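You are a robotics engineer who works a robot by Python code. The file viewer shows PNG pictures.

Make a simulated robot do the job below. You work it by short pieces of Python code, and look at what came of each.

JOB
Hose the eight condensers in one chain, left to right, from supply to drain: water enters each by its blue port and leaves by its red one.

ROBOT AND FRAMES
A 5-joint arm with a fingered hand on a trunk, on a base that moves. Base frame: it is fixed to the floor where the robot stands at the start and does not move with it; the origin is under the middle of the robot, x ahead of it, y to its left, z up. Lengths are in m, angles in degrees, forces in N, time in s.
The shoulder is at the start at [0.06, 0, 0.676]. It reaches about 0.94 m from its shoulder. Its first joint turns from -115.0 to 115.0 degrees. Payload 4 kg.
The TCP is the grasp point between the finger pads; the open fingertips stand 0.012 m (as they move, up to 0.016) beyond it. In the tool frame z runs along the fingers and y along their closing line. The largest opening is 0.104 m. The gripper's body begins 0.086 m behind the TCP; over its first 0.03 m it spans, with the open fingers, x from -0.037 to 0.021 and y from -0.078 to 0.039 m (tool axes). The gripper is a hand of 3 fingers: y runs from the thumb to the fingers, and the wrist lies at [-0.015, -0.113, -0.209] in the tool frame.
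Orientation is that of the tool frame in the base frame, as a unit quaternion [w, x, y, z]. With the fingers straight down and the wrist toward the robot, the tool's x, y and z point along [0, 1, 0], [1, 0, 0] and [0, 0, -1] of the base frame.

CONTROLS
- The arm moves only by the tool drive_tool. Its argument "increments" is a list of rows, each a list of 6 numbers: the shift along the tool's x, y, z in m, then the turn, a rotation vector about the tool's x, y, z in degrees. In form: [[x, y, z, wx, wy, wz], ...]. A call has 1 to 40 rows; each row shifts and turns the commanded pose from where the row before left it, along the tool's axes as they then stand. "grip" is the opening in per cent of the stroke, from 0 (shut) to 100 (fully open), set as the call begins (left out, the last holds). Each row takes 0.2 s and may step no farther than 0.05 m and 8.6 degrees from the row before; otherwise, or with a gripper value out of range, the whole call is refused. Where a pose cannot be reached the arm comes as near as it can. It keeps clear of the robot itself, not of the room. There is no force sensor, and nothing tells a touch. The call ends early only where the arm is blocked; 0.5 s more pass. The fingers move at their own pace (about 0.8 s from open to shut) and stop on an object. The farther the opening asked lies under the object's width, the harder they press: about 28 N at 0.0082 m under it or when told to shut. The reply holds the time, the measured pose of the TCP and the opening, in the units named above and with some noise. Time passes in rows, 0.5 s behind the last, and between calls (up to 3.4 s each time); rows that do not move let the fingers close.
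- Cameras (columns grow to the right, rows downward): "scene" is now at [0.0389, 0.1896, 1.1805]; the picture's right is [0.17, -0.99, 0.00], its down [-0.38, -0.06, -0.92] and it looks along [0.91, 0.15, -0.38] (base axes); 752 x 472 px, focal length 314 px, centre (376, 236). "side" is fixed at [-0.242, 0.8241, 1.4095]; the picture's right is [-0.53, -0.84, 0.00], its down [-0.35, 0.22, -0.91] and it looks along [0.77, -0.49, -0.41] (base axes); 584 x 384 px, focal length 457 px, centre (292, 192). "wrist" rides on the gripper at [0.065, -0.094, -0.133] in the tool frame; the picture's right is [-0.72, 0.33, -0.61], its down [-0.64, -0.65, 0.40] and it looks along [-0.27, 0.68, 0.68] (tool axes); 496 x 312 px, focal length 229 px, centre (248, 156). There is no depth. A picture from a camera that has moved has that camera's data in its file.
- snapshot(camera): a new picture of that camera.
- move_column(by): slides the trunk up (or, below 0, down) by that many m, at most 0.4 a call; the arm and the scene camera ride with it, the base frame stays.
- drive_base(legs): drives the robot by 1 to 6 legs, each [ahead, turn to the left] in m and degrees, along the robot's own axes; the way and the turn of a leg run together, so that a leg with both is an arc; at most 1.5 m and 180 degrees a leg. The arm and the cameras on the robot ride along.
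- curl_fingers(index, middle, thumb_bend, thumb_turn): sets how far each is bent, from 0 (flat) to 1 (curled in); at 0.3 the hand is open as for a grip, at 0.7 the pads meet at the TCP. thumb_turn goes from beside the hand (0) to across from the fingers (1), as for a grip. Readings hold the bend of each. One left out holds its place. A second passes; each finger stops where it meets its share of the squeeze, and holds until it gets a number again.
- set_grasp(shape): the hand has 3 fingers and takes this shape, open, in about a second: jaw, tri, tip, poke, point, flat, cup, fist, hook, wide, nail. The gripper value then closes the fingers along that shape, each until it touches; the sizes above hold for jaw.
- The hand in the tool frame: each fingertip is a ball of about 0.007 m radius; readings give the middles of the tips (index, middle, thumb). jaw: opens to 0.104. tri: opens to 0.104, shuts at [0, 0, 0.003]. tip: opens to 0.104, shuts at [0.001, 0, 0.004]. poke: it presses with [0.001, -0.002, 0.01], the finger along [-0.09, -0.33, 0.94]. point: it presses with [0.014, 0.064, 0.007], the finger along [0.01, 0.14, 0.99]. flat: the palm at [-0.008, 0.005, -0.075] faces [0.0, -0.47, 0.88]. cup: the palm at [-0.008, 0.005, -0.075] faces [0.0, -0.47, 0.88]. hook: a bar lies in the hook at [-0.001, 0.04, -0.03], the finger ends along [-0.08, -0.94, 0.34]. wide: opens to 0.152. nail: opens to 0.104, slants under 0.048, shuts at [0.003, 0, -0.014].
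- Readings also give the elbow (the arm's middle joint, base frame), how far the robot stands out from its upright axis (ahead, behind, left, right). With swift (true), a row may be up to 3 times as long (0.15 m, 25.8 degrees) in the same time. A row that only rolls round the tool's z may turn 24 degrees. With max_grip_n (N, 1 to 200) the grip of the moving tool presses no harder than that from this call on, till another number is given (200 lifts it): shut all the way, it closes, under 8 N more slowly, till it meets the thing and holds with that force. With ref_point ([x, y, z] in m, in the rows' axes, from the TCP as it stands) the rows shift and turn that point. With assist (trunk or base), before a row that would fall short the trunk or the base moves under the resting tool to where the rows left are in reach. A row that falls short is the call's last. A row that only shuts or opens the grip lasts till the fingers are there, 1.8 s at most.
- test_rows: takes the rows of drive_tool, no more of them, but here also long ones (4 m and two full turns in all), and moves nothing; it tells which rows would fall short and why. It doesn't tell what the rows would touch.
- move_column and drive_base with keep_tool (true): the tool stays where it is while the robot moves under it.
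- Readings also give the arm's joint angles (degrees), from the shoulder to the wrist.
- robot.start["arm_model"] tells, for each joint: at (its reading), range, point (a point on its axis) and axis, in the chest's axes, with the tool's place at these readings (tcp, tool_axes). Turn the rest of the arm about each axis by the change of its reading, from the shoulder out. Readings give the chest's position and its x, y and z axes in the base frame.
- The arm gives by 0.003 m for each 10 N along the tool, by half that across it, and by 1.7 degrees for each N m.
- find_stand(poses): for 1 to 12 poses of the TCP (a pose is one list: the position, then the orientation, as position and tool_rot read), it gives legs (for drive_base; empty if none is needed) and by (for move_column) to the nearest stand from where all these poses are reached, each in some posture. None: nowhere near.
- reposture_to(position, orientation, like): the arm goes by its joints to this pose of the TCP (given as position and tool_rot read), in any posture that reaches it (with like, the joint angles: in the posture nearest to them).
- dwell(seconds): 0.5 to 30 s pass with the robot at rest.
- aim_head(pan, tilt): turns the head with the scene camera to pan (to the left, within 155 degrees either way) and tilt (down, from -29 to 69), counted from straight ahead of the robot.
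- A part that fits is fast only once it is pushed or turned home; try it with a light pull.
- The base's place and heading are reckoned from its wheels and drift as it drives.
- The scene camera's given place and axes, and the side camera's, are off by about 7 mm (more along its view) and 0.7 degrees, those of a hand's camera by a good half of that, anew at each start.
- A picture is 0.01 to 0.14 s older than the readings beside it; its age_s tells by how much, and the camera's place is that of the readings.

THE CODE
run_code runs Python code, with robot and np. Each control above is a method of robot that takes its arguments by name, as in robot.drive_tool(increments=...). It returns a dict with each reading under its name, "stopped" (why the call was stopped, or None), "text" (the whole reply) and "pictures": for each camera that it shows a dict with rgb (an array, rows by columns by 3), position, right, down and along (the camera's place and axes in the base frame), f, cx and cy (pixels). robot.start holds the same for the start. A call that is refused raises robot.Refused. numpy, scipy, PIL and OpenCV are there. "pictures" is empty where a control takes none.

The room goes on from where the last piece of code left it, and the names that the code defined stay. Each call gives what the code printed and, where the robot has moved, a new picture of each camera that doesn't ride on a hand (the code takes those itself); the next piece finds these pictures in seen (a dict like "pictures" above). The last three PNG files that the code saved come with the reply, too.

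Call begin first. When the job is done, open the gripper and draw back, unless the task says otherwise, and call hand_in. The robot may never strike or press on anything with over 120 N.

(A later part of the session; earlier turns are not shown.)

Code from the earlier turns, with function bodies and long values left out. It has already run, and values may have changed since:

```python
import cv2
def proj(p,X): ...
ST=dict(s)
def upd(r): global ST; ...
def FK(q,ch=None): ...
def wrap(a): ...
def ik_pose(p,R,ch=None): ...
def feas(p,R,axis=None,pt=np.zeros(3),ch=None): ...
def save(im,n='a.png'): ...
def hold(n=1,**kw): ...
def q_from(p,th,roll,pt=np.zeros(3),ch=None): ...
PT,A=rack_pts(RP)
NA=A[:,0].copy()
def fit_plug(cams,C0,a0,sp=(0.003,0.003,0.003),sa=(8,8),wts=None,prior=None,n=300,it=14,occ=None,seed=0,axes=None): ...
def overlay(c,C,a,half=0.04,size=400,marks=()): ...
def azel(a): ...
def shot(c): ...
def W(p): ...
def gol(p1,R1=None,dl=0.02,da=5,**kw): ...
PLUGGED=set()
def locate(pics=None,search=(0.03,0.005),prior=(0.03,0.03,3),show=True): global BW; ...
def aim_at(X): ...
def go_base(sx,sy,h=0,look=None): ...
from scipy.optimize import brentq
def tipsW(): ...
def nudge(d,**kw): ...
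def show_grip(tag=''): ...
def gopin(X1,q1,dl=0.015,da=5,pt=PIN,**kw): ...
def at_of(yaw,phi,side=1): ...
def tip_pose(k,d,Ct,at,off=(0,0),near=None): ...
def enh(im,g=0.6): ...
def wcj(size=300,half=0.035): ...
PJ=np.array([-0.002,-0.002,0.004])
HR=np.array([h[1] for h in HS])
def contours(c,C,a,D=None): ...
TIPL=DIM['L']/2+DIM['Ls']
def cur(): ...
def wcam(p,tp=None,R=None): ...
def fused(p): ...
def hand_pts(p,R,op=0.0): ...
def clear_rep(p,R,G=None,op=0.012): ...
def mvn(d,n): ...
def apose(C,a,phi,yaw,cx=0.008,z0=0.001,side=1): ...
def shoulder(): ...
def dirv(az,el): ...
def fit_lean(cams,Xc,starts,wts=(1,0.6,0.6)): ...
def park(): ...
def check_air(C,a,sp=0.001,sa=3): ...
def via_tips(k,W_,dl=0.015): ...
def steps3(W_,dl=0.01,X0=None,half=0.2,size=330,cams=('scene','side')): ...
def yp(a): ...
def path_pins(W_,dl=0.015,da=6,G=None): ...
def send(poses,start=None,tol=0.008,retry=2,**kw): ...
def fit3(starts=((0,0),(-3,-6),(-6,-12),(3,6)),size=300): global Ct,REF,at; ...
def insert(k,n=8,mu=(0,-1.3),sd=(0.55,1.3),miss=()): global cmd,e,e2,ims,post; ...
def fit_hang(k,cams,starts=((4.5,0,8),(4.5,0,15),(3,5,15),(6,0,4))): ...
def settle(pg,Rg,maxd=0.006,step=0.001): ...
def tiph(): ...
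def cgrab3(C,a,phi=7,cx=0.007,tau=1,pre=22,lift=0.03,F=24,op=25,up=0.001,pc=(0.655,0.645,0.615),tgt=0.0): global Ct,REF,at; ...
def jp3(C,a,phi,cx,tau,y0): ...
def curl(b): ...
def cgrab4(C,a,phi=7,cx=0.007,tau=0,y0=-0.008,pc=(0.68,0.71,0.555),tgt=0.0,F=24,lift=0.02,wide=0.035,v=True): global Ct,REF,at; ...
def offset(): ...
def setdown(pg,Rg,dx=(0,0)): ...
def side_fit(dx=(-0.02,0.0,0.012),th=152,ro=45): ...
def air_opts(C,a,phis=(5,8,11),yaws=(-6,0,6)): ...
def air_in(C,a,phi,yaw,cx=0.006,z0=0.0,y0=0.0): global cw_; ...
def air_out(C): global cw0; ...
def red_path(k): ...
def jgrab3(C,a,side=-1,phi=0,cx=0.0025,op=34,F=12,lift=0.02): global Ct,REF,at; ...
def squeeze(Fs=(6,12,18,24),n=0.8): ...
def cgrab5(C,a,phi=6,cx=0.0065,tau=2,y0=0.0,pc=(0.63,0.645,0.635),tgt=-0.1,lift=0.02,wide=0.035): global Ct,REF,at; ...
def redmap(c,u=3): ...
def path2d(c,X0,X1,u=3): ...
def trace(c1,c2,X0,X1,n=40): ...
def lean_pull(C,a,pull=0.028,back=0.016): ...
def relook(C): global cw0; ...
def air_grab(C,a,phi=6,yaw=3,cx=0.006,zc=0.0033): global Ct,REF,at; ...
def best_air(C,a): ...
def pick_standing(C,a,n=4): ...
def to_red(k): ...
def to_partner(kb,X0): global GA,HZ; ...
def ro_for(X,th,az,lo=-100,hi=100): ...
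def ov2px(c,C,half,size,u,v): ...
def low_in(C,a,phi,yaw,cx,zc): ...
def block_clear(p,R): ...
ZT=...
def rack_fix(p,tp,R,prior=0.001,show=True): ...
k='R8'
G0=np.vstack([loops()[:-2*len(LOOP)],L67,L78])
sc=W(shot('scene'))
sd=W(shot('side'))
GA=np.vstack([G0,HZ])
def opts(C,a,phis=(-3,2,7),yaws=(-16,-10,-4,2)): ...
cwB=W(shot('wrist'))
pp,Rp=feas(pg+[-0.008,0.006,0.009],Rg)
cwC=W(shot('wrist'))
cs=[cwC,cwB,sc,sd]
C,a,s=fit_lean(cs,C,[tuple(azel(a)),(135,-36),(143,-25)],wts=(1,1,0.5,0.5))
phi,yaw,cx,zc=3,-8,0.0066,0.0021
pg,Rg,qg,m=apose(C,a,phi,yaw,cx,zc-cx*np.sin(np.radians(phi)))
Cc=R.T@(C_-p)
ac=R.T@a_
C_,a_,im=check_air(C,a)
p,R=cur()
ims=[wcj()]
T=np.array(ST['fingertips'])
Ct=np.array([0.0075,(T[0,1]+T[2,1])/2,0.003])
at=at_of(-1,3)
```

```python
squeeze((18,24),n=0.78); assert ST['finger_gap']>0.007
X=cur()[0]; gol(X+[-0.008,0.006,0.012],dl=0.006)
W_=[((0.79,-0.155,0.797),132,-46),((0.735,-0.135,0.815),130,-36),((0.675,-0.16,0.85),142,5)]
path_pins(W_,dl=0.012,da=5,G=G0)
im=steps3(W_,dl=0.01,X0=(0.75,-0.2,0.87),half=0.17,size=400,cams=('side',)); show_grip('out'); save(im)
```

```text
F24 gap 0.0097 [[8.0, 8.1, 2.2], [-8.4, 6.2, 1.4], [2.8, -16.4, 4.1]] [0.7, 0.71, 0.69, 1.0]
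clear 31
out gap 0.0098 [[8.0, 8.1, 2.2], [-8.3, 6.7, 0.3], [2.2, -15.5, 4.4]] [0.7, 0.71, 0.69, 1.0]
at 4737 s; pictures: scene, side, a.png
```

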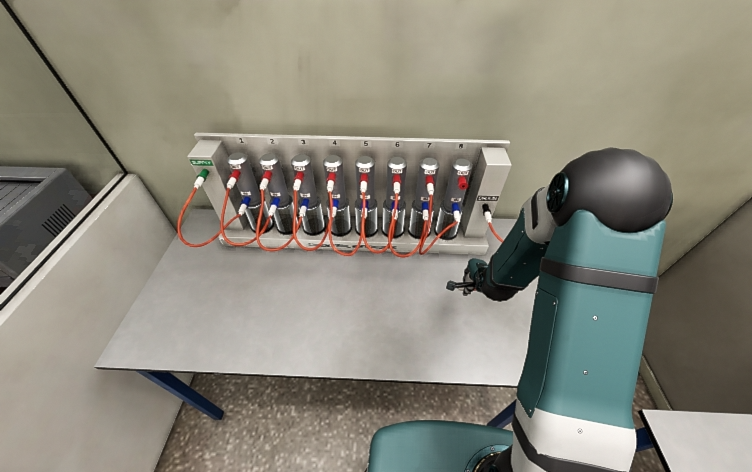

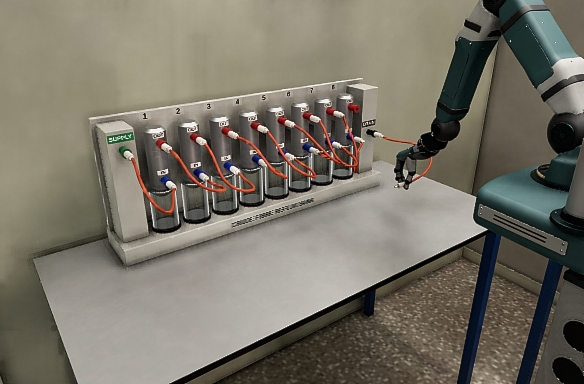

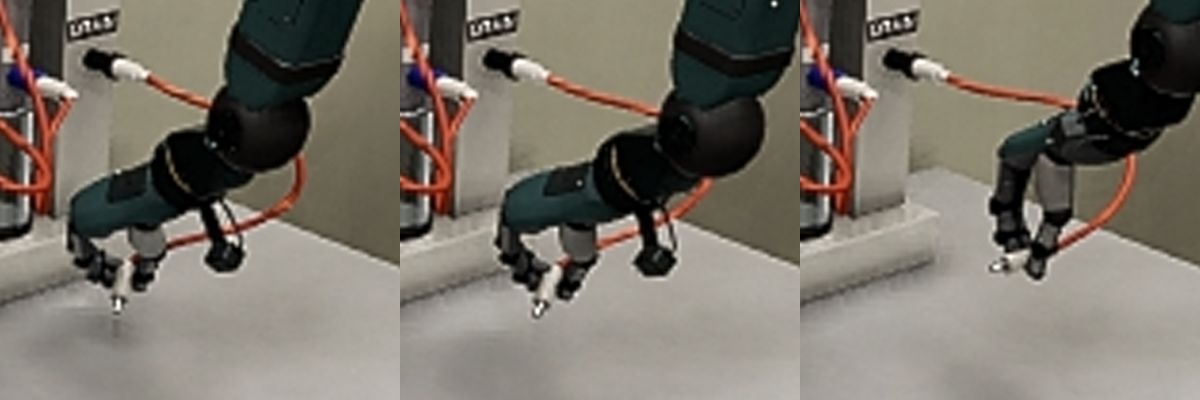

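```python
W_=red_path(k); path_pins(W_,dl=0.012,da=5,G=G0)
i1=steps3(W_,dl=0.01,X0=(0.74,-0.22,0.96),half=0.17,size=300,cams=('side',)); show_grip('top')
im=fit3(starts=((0,0),(-6,-8),(-3,-14),(3,-4),(4,4),(-6,0)),size=400); print('offset %.1f'%offset()); save(np.vstack([i1,im]))
for d in (0.014,-0.016):
    o=tip_pose(k,d,Ct,at,off=(0,0),near=np.array([-10,30,70,70,95])); print(d,o[2].round(0),round(o[3],1),block_clear(o[0],o[1]),clear_rep(o[0],o[1],G0))
```

```text
clear 131
top gap 0.0097 [[8.0, 8.1, 2.2], [-8.2, 7.6, 0.7], [-1.3, -16.2, 4.5]] [0.7, 0.71, 0.69, 1.0]
in hand [ 9.4 -5.2  0.9] yaw -8.6 phi -5.8 beta -9.7 [52.9, 24.3, 23.4] gap 0.0097 [46, 67, 49, 46, 46, 66]
offset -1.9
0.014 [ 2. 52. 50. 88. 87.] 11.2 (61, np.int64(55), array([-49.,  27., 174.])) table 276 rack -66 hose 68
-0.016 [ 2. 63. 30. 97. 87.] 2.5 (31, np.int64(54), array([-21.,  22., 156.])) table 276 rack -96 hose 70
at 4745 s; pictures: scene, side, a.png
```

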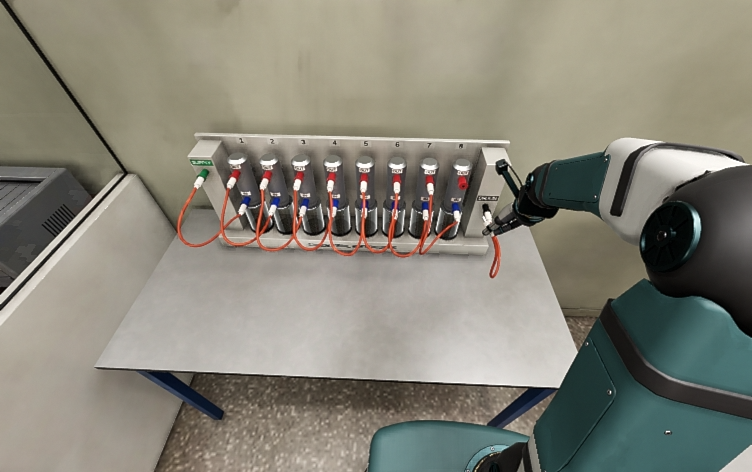

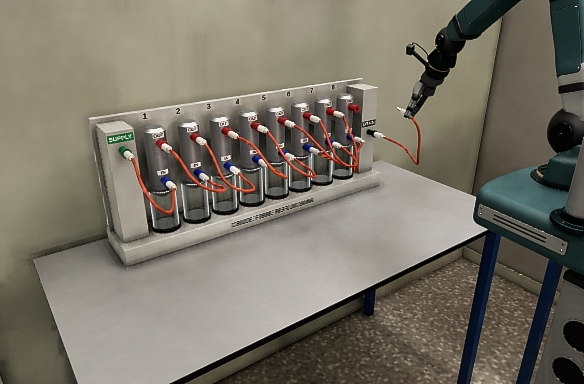

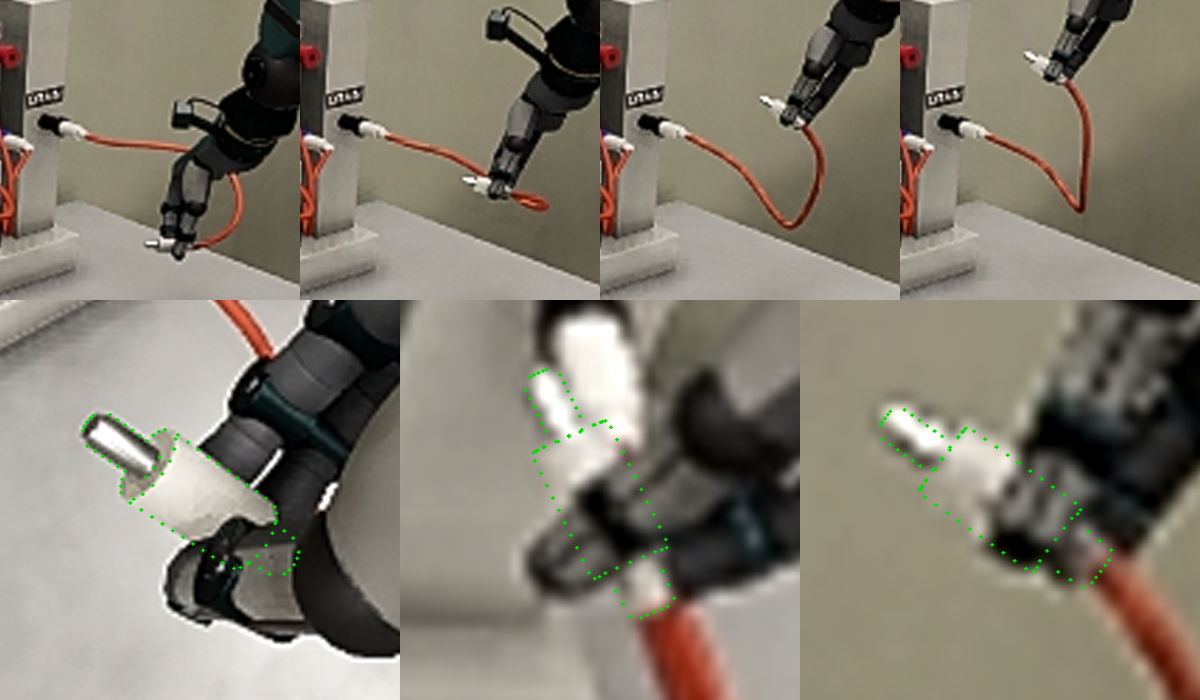

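```python
r=upd(robot.drive_base(legs=[[0.05,0]])); print(r['stopped']); locate(); print(shoulder(),cur()[0]); show_grip('after')
im=fit3(starts=((0,0),(-3,-5),(3,4)),size=400); print('offset %.1f'%offset()); save(im)
for d in (0.014,-0.016,-0.022):
    o=tip_pose(k,d,Ct,at,off=(0,0),near=np.array([-10,30,70,70,95])); hp=hand_pts(o[0],o[1],0); L=(hp-PT[k])@A; m=L[:,0]+HR>0.02
    print(d,o[2].round(0),round(o[3],1),block_clear(o[0],o[1]),clear_rep(o[0],o[1],G0),'lowest over the condenser',round(((L[:,2]-HR)[m]).min()*1000))
```

```text
None
locate n [11] shift mm/deg [-0.27 -0.17  0.  ] med px 0.14
locate n [11] shift mm/deg [ 0.01 -0.    0.  ] med px 0.14
[ 0.2545 -0.137   1.1429] [ 0.75   -0.1716  1.0636]
after gap 0.0098 [[8.0, 8.1, 2.2], [-8.2, 7.6, 0.7], [-1.3, -16.2, 4.5]] [0.7, 0.71, 0.69, 1.0]
in hand [ 9.8 -5.9 -0.1] yaw -8.4 phi -6.1 beta -9.9 [49.8, 39.5, 28.8] gap 0.0098 [75, 68, 75]
offset -2.9
0.014 [ 2. 41. 70. 79. 86.] 25.8 (60, np.int64(55), array([-49.,  27., 173.])) table 274 rack -66 hose 68 lowest over the condenser 139
-0.016 [ 2. 47. 59. 84. 87.] 17.1 (31, np.int64(54), array([-21.,  22., 154.])) table 274 rack -96 hose 69 lowest over the condenser 116
-0.022 [ 2. 49. 56. 85. 87.] 15.3 (25, np.int64(54), array([-15.,  22., 155.])) table 274 rack -102 hose 71 lowest over the condenser 76
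at 4746 s; pictures: scene, side, a.png
```

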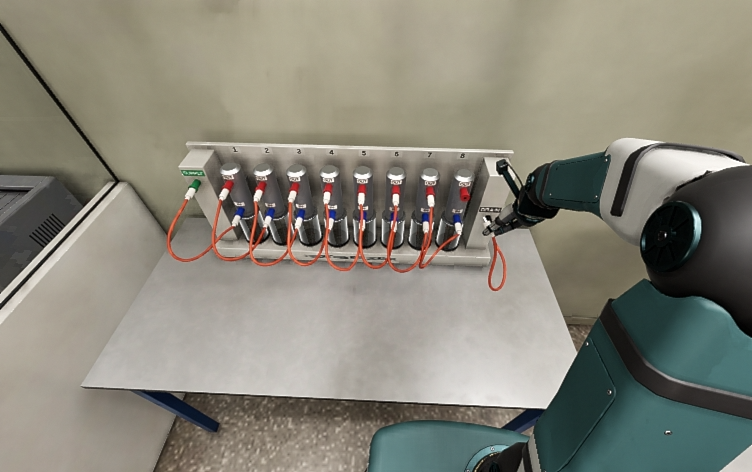

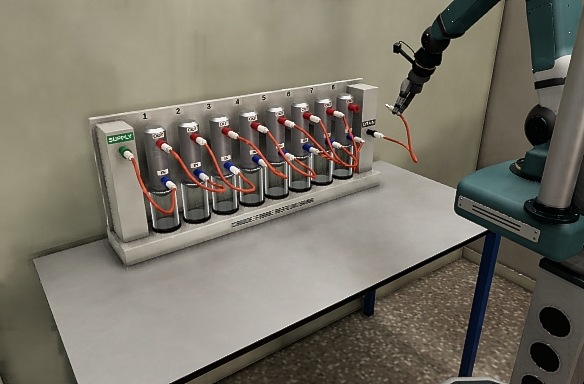

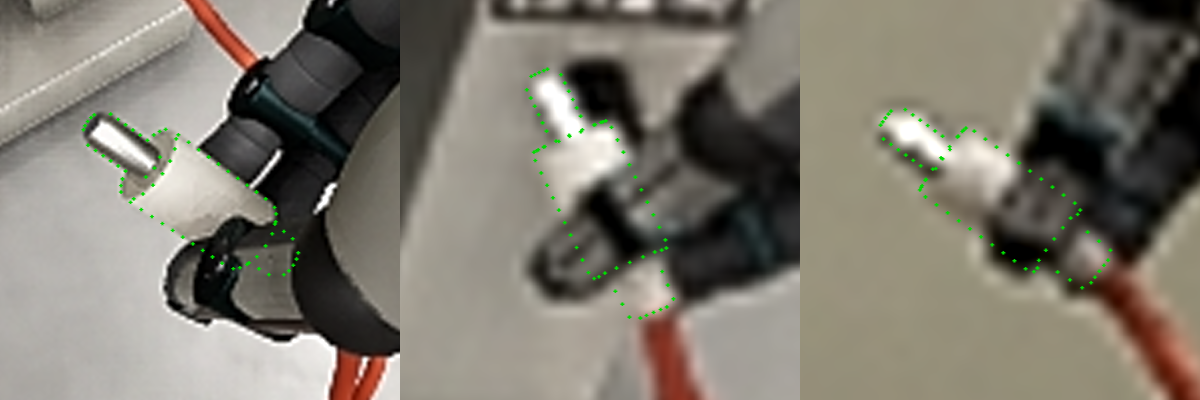

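```python
via_tips(k,[(0.05,-0.005,0.004),(0.02,0,0)]); show_grip('at'); hold(1)
im=fit3(starts=((0,0),(-3,-5),(3,4)),size=400); print('offset %.1f'%offset()); save(im)
```

```text
at gap 0.0097 [[8.0, 8.1, 2.2], [-8.2, 7.6, 0.7], [-1.3, -16.2, 4.5]] [0.7, 0.71, 0.69, 1.0]
in hand [ 9.6 -5.6  0.4] yaw -8.8 phi -6.7 beta -10.7 [57.0, 30.7, 26.3] gap 0.0097 [78, 78, 78]
offset -2.3
at 4749 s; pictures: scene, side, a.png
```

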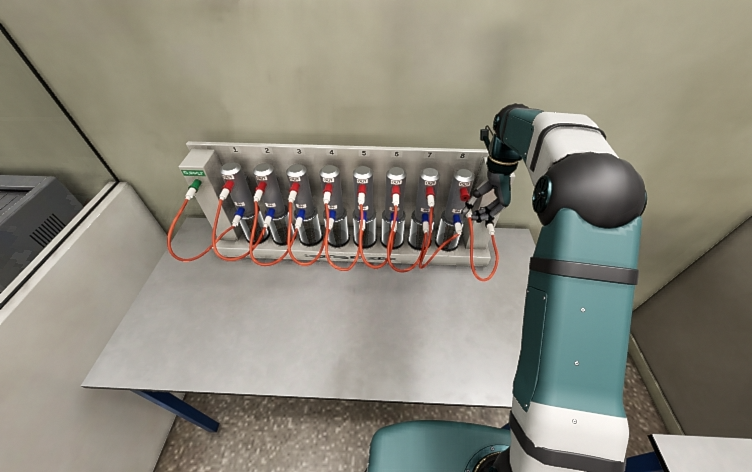

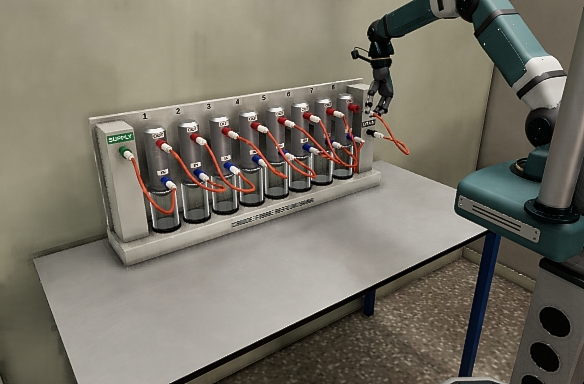

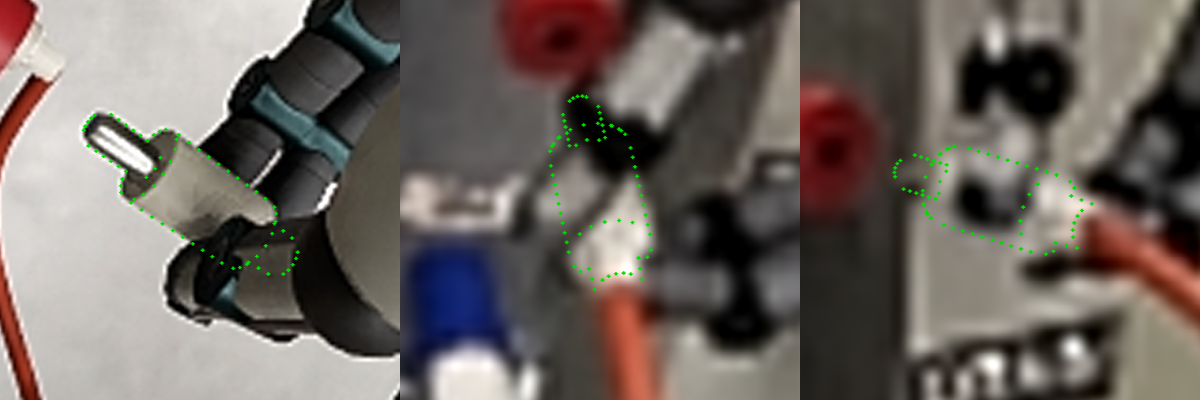

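```python
done,im=insert(k,n=6,mu=(0,-0.3),sd=(0.7,1.3)); print(done,sorted(PLUGGED)); save(im)
```

```text
peck (np.float64(0.0), np.float64(-0.4)) from [-3.   0.3 -1.1] rigid [ 0.6 -0.4 -1.1] seen [-0.2  0.4 -1.8] [ 0.9 -1.9] 43.0 0.0098
peck (np.float64(0.0), np.float64(0.2)) from [-2.4  0.1  0.3] rigid [ 1.2  0.1 -0.6] seen [ 1.4 -0.  -0.5] [-0.3  0.3] 49.2 0.0098
entered True
start rigid [ 1.2  0.1 -0.6] seen [ 1.4 -0.  -0.5] [-0.3  0.4] 47.8 0.0098
cmd 4.3 rigid [2.9 0.1 0.6] seen [ 2.9 -0.2  1. ] [-0.6  1. ] 43.9 0.0098
cmd 6.8 rigid [ 4.6 -0.   0.6] seen [4.  0.  0.1] [ 0.2 -1.3] 42.4 0.0098
cmd 9.3 rigid [ 7.   0.1 -0.3] seen [ 6.4  0.  -0.5] [ 0.2 -0.8] 35.2 0.0098
cmd 11.3 rigid [ 8.7 -0.1  0.4] seen [ 8.  -0.2  0.5] [-0.  -0.4] 32.8 0.01
cmd 13.3 rigid [ 9.4 -0.3  0.3] seen [ 9.2 -0.8  1.8] [-1.   2.6] 30.9 0.01
cmd 15.3 rigid [10.5 -0.3 -0.4] seen [ 9.9 -0.4 -0.2] [ 0.  -0.3] 29.8 0.01
cmd 17.3 rigid [13.1 -0.4 -0.5] seen [12.4 -0.6 -0.1] [-0.  -0.1] 22.3 0.01
cmd 19.3 rigid [15.1  0.1 -0.1] seen [14.4 -0.4  0.1] [-0.1 -0.2] 21.0 0.01
cmd 21.3 rigid [15.3  0.1 -0.3] seen [14.6 -0.3 -0. ] [-0.1 -0.3] 20.6 0.0101
relaxed rigid [14.3  0.  -0.1] seen [13.7 -0.5  0.4] [-0.4  0.6] 20.6 0.0099
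pull rigid [14.1 -0.   0.2] seen [13.5 -0.6  0.9] [-0.4  0.9] 21.3 0.0099
R8 tip [14.2  0.  -0.5] ang [ 0.4 -1.3] [25.8]
seat 14.1649503438735
True ['B1', 'B2', 'B3', 'B4', 'B5', 'B6', 'B7', 'B8', 'D', 'R1', 'R2', 'R3', 'R4', 'R5', 'R6', 'R7', 'R8', 'S']
at 4768 s; pictures: scene, side, a.png
```

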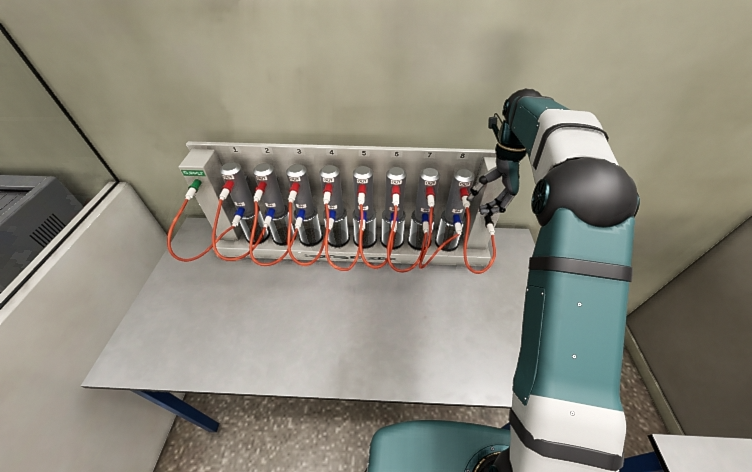

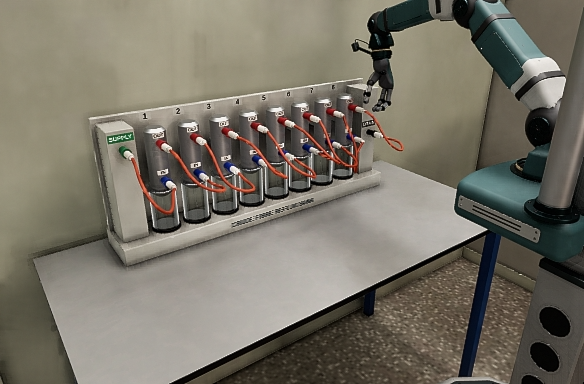

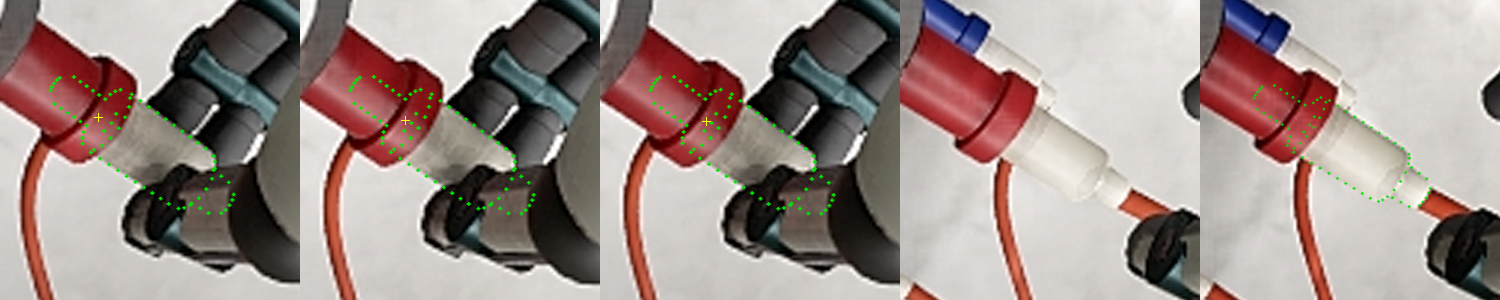

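```python
mvn([-20,-5,45],4); p,R=cur(); gol(np.array([p[0]-0.03,p[1],1.14]),dl=0.02)
SEAT={}; SIM={}
def inspect_at(y,names):
    X=np.array([0.8755-0.06*(y+0.1239)-0.075,y,1.115]); th=172
    ro=brentq(lambda r: wrap(azel(FK(q_from(X,th,r,PJ)[0])[1][:,0])[0]-3.4),30,140)
    P=path_pins([(X,th,ro)],dl=0.03,da=7); assert min(hand_pts(p,R,0.012)[:,2].min() for p,R in P)>1.09
    send(P,tol=0.015); hold(2)
    p=shot('wrist'); tp,R=fused(p); tp=rack_fix(p,tp,R,0.003,False); c=wcam(p,tp,R)
    for n in names:
        C0=PT[n]-NA*(TIPL-0.014); oc=[1.0*((contours(c,C0[None],NA[None])[0][0]-PT[n])@NA<-0.002)]
        C_,a_,s_=fit_plug([c],C0,NA,sp=(0.003,0.0005,0.0005),sa=(1.5,1),occ=oc,it=10,n=150)
        SEAT[n]=((C_+a_*TIPL-PT[n])@NA*1000,s_[0]); im=enh(overlay(c,PT[n]-NA*0.008,None,0.035,240),0.8).copy(); cv2.putText(im,'%s %.1f'%(n,SEAT[n][0]),(4,18),0,0.6,(255,255,0),2); SIM[n]=im; print(n,np.round(SEAT[n],1))
inspect_at(-0.175,['D','B8','R8']); inspect_at(0.01,['B7','R7','B6','R6'])
save(np.hstack([SIM[n] for n in ['B6','R6','B7','R7','B8','R8','D']]))
```

```text
D [13.7 28.5]
B8 [13.3 45.3]
R8 [13.9 53.7]
B7 [13.6 33.4]
R7 [13.8 33.6]
B6 [13.4 54. ]
R6 [13.3 61.6]
at 4774 s; pictures: scene, side, a.png
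```

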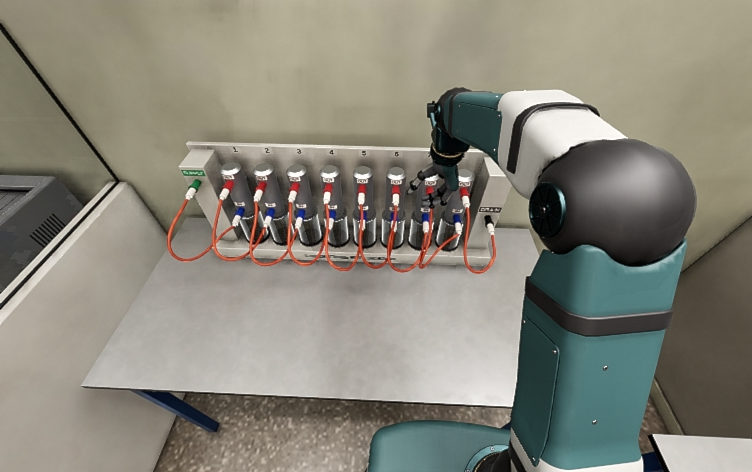

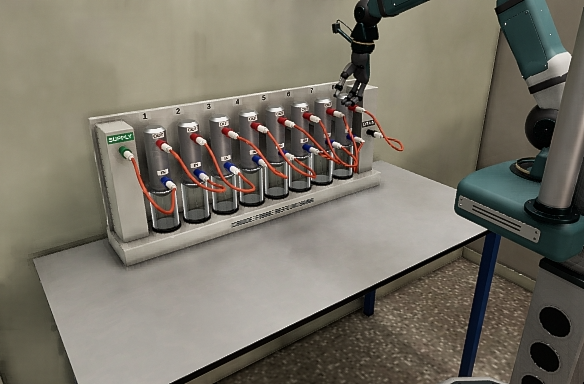

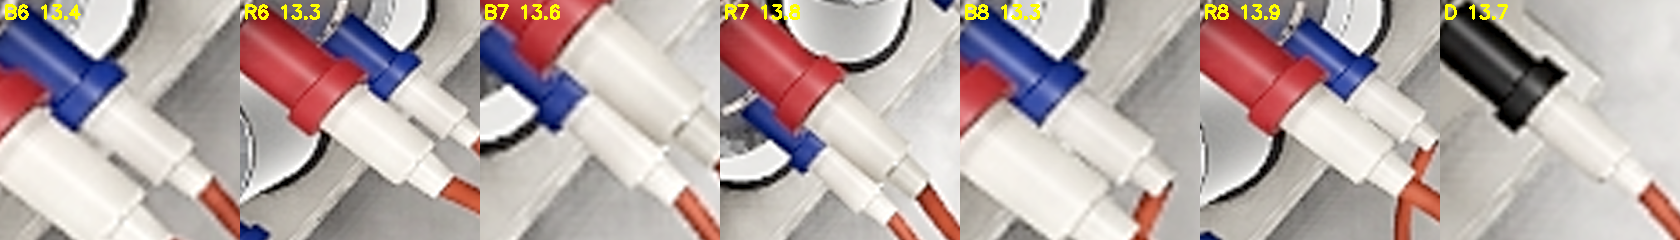

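```python
send(path_pins([((0.70,0.0,1.16),170,60),((0.62,-0.08,1.18),165,10)],dl=0.03,da=7),tol=0.015); park()
upd(robot.drive_base(legs=[[-0.05,0]])); go_base(0.20,0.33,0)
send(path_pins([((0.62,0.28,1.20),168,30),((0.72,0.21,1.15),172,75)],dl=0.03,da=7),tol=0.015)
inspect_at(0.195,['B5','R5','B4','R4']); inspect_at(0.378,['B3','R3','B2','R2']); inspect_at(0.562,['B1','R1','S'])
N_=['S','B1','R1','B2','R2','B3','R3','B4','R4','B5','R5']
save(np.vstack([np.hstack([SIM[n] for n in N_[:6]]),np.hstack([SIM[n] for n in N_[6:]]+[SIM['S']*0])]))
```

```text
locate n [9] shift mm/deg [-4.93 -4.57 -0.5 ] med px 0.09
locate n [9] shift mm/deg [0.02 0.05 0.  ] med px 0.09
shoulder [0.2018 0.3259 1.1422] [ 0.1418  0.326  -0.0551]
B5 [13.4 41.1]
R5 [13.8 35.5]
B4 [13.6 35.6]
R4 [13.4 46.2]
B3 [13.1 39.7]
R3 [13.5 47.1]
B2 [13.2 35.5]
R2 [13.1 48.8]
B1 [13.3 27.5]
R1 [13.6 49.3]
S [13.  50.2]
at 4803 s; pictures: scene, side, a.png
```

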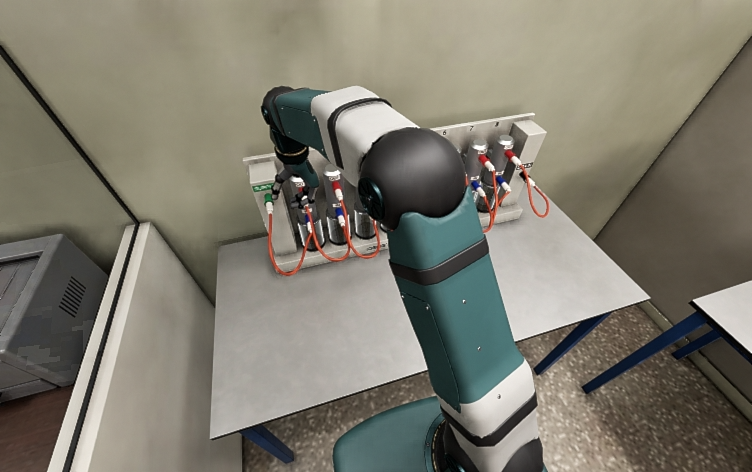

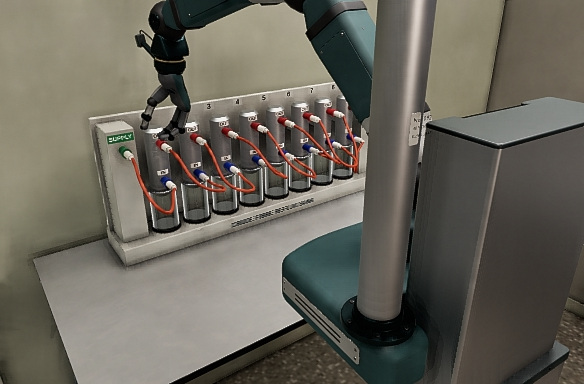

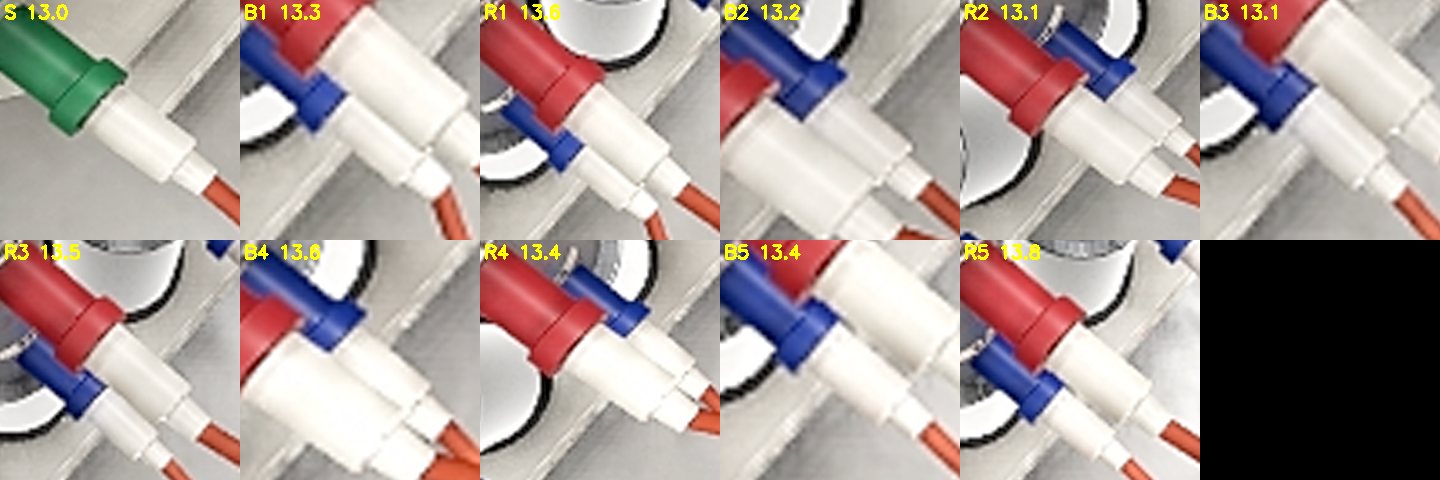

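```python
send(path_pins([((0.68,0.52,1.17),170,80),((0.60,0.40,1.19),165,10)],dl=0.03,da=7),tol=0.015); park(); hold(2,grip=100)
go_base(0.12,0.02,0); aim_at([0.85,0.2,0.95]); robot.dwell(seconds=5)
sc=W(shot('scene')); sd=W(shot('side')); print(ST['finger_gap'],cur()[0])
def crop(c,X0,X1,w=1400):
    uv=proj(c,np.array([[x,y,z] for x in (0.68,0.95) for y in (X0,X1) for z in (0.78,1.14)])); u0,v0=np.maximum(uv.min(0),0).astype(int); u1,v1=uv.max(0).astype(int)
    im=c['rgb'][v0:v1,u0:u1]; return cv2.resize(im,(w,int(w*im.shape[0]/im.shape[1])),interpolation=cv2.INTER_CUBIC)
save(crop(sc,-0.27,0.68)); save(crop(sd,-0.27,0.68),'b.png')
```

```text
locate n [11] shift mm/deg [-2.62  3.61 -0.22] med px 0.06
locate n [11] shift mm/deg [ 0.01  0.04 -0.  ] med px 0.06
shoulder [0.12   0.019  1.1417] [ 0.06    0.0192 -0.1715]
0.1028 [0.4164 0.0336 1.3711]
at 4826 s; pictures: scene, side, a.png, b.png
```

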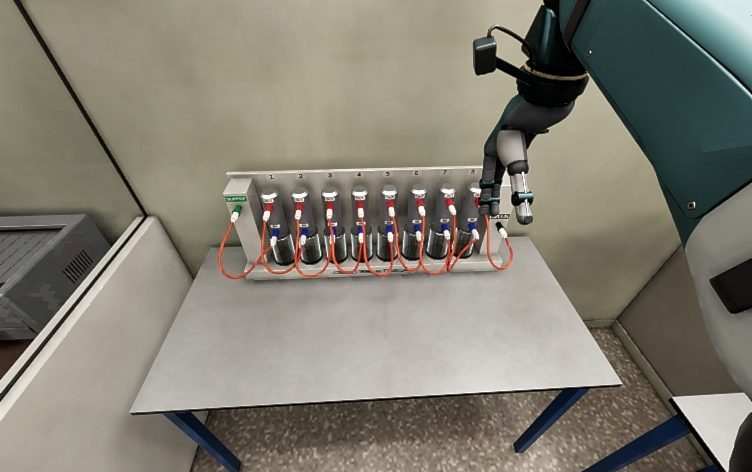

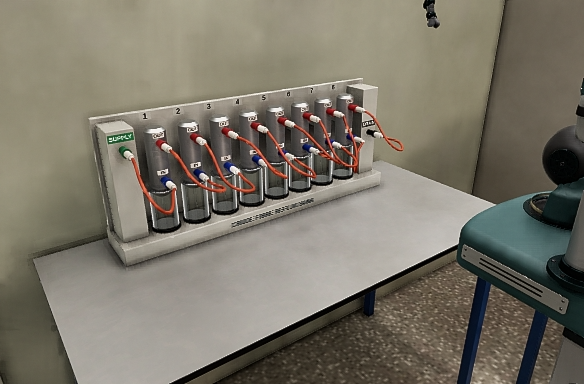

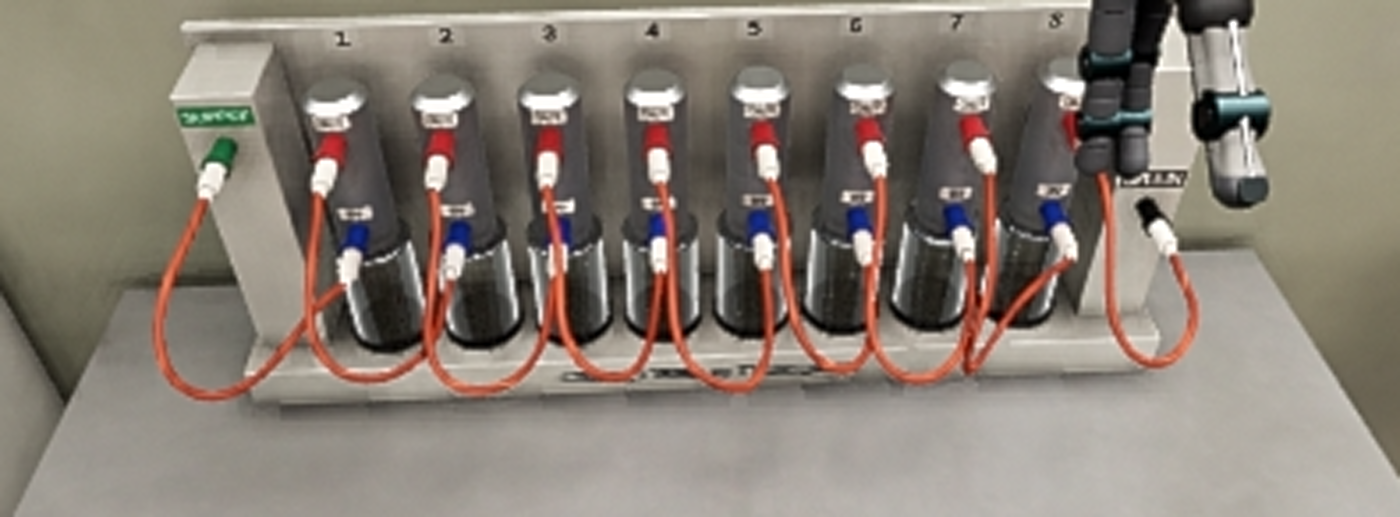

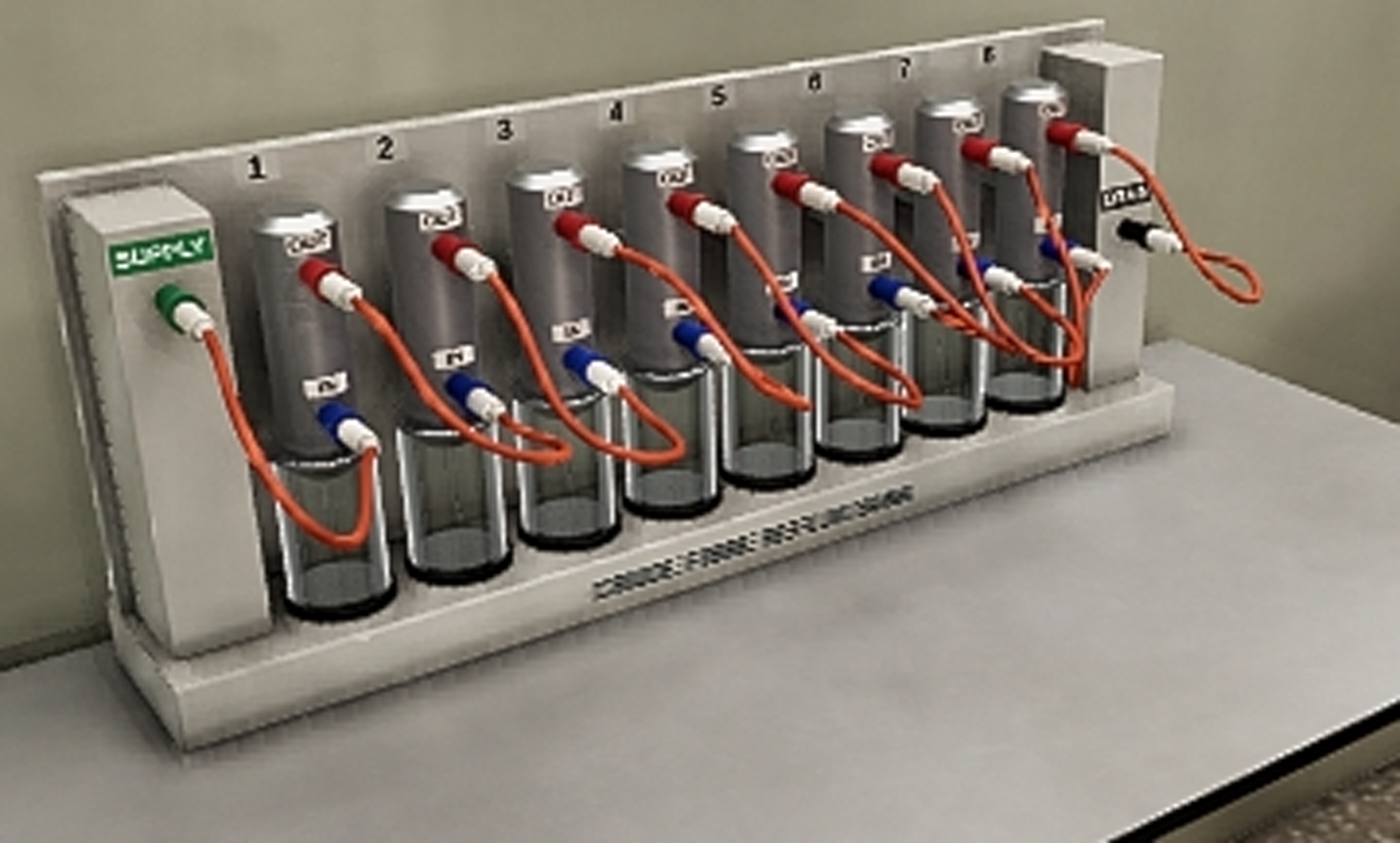

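Request:
hand_in()

```text
Handed in.
```

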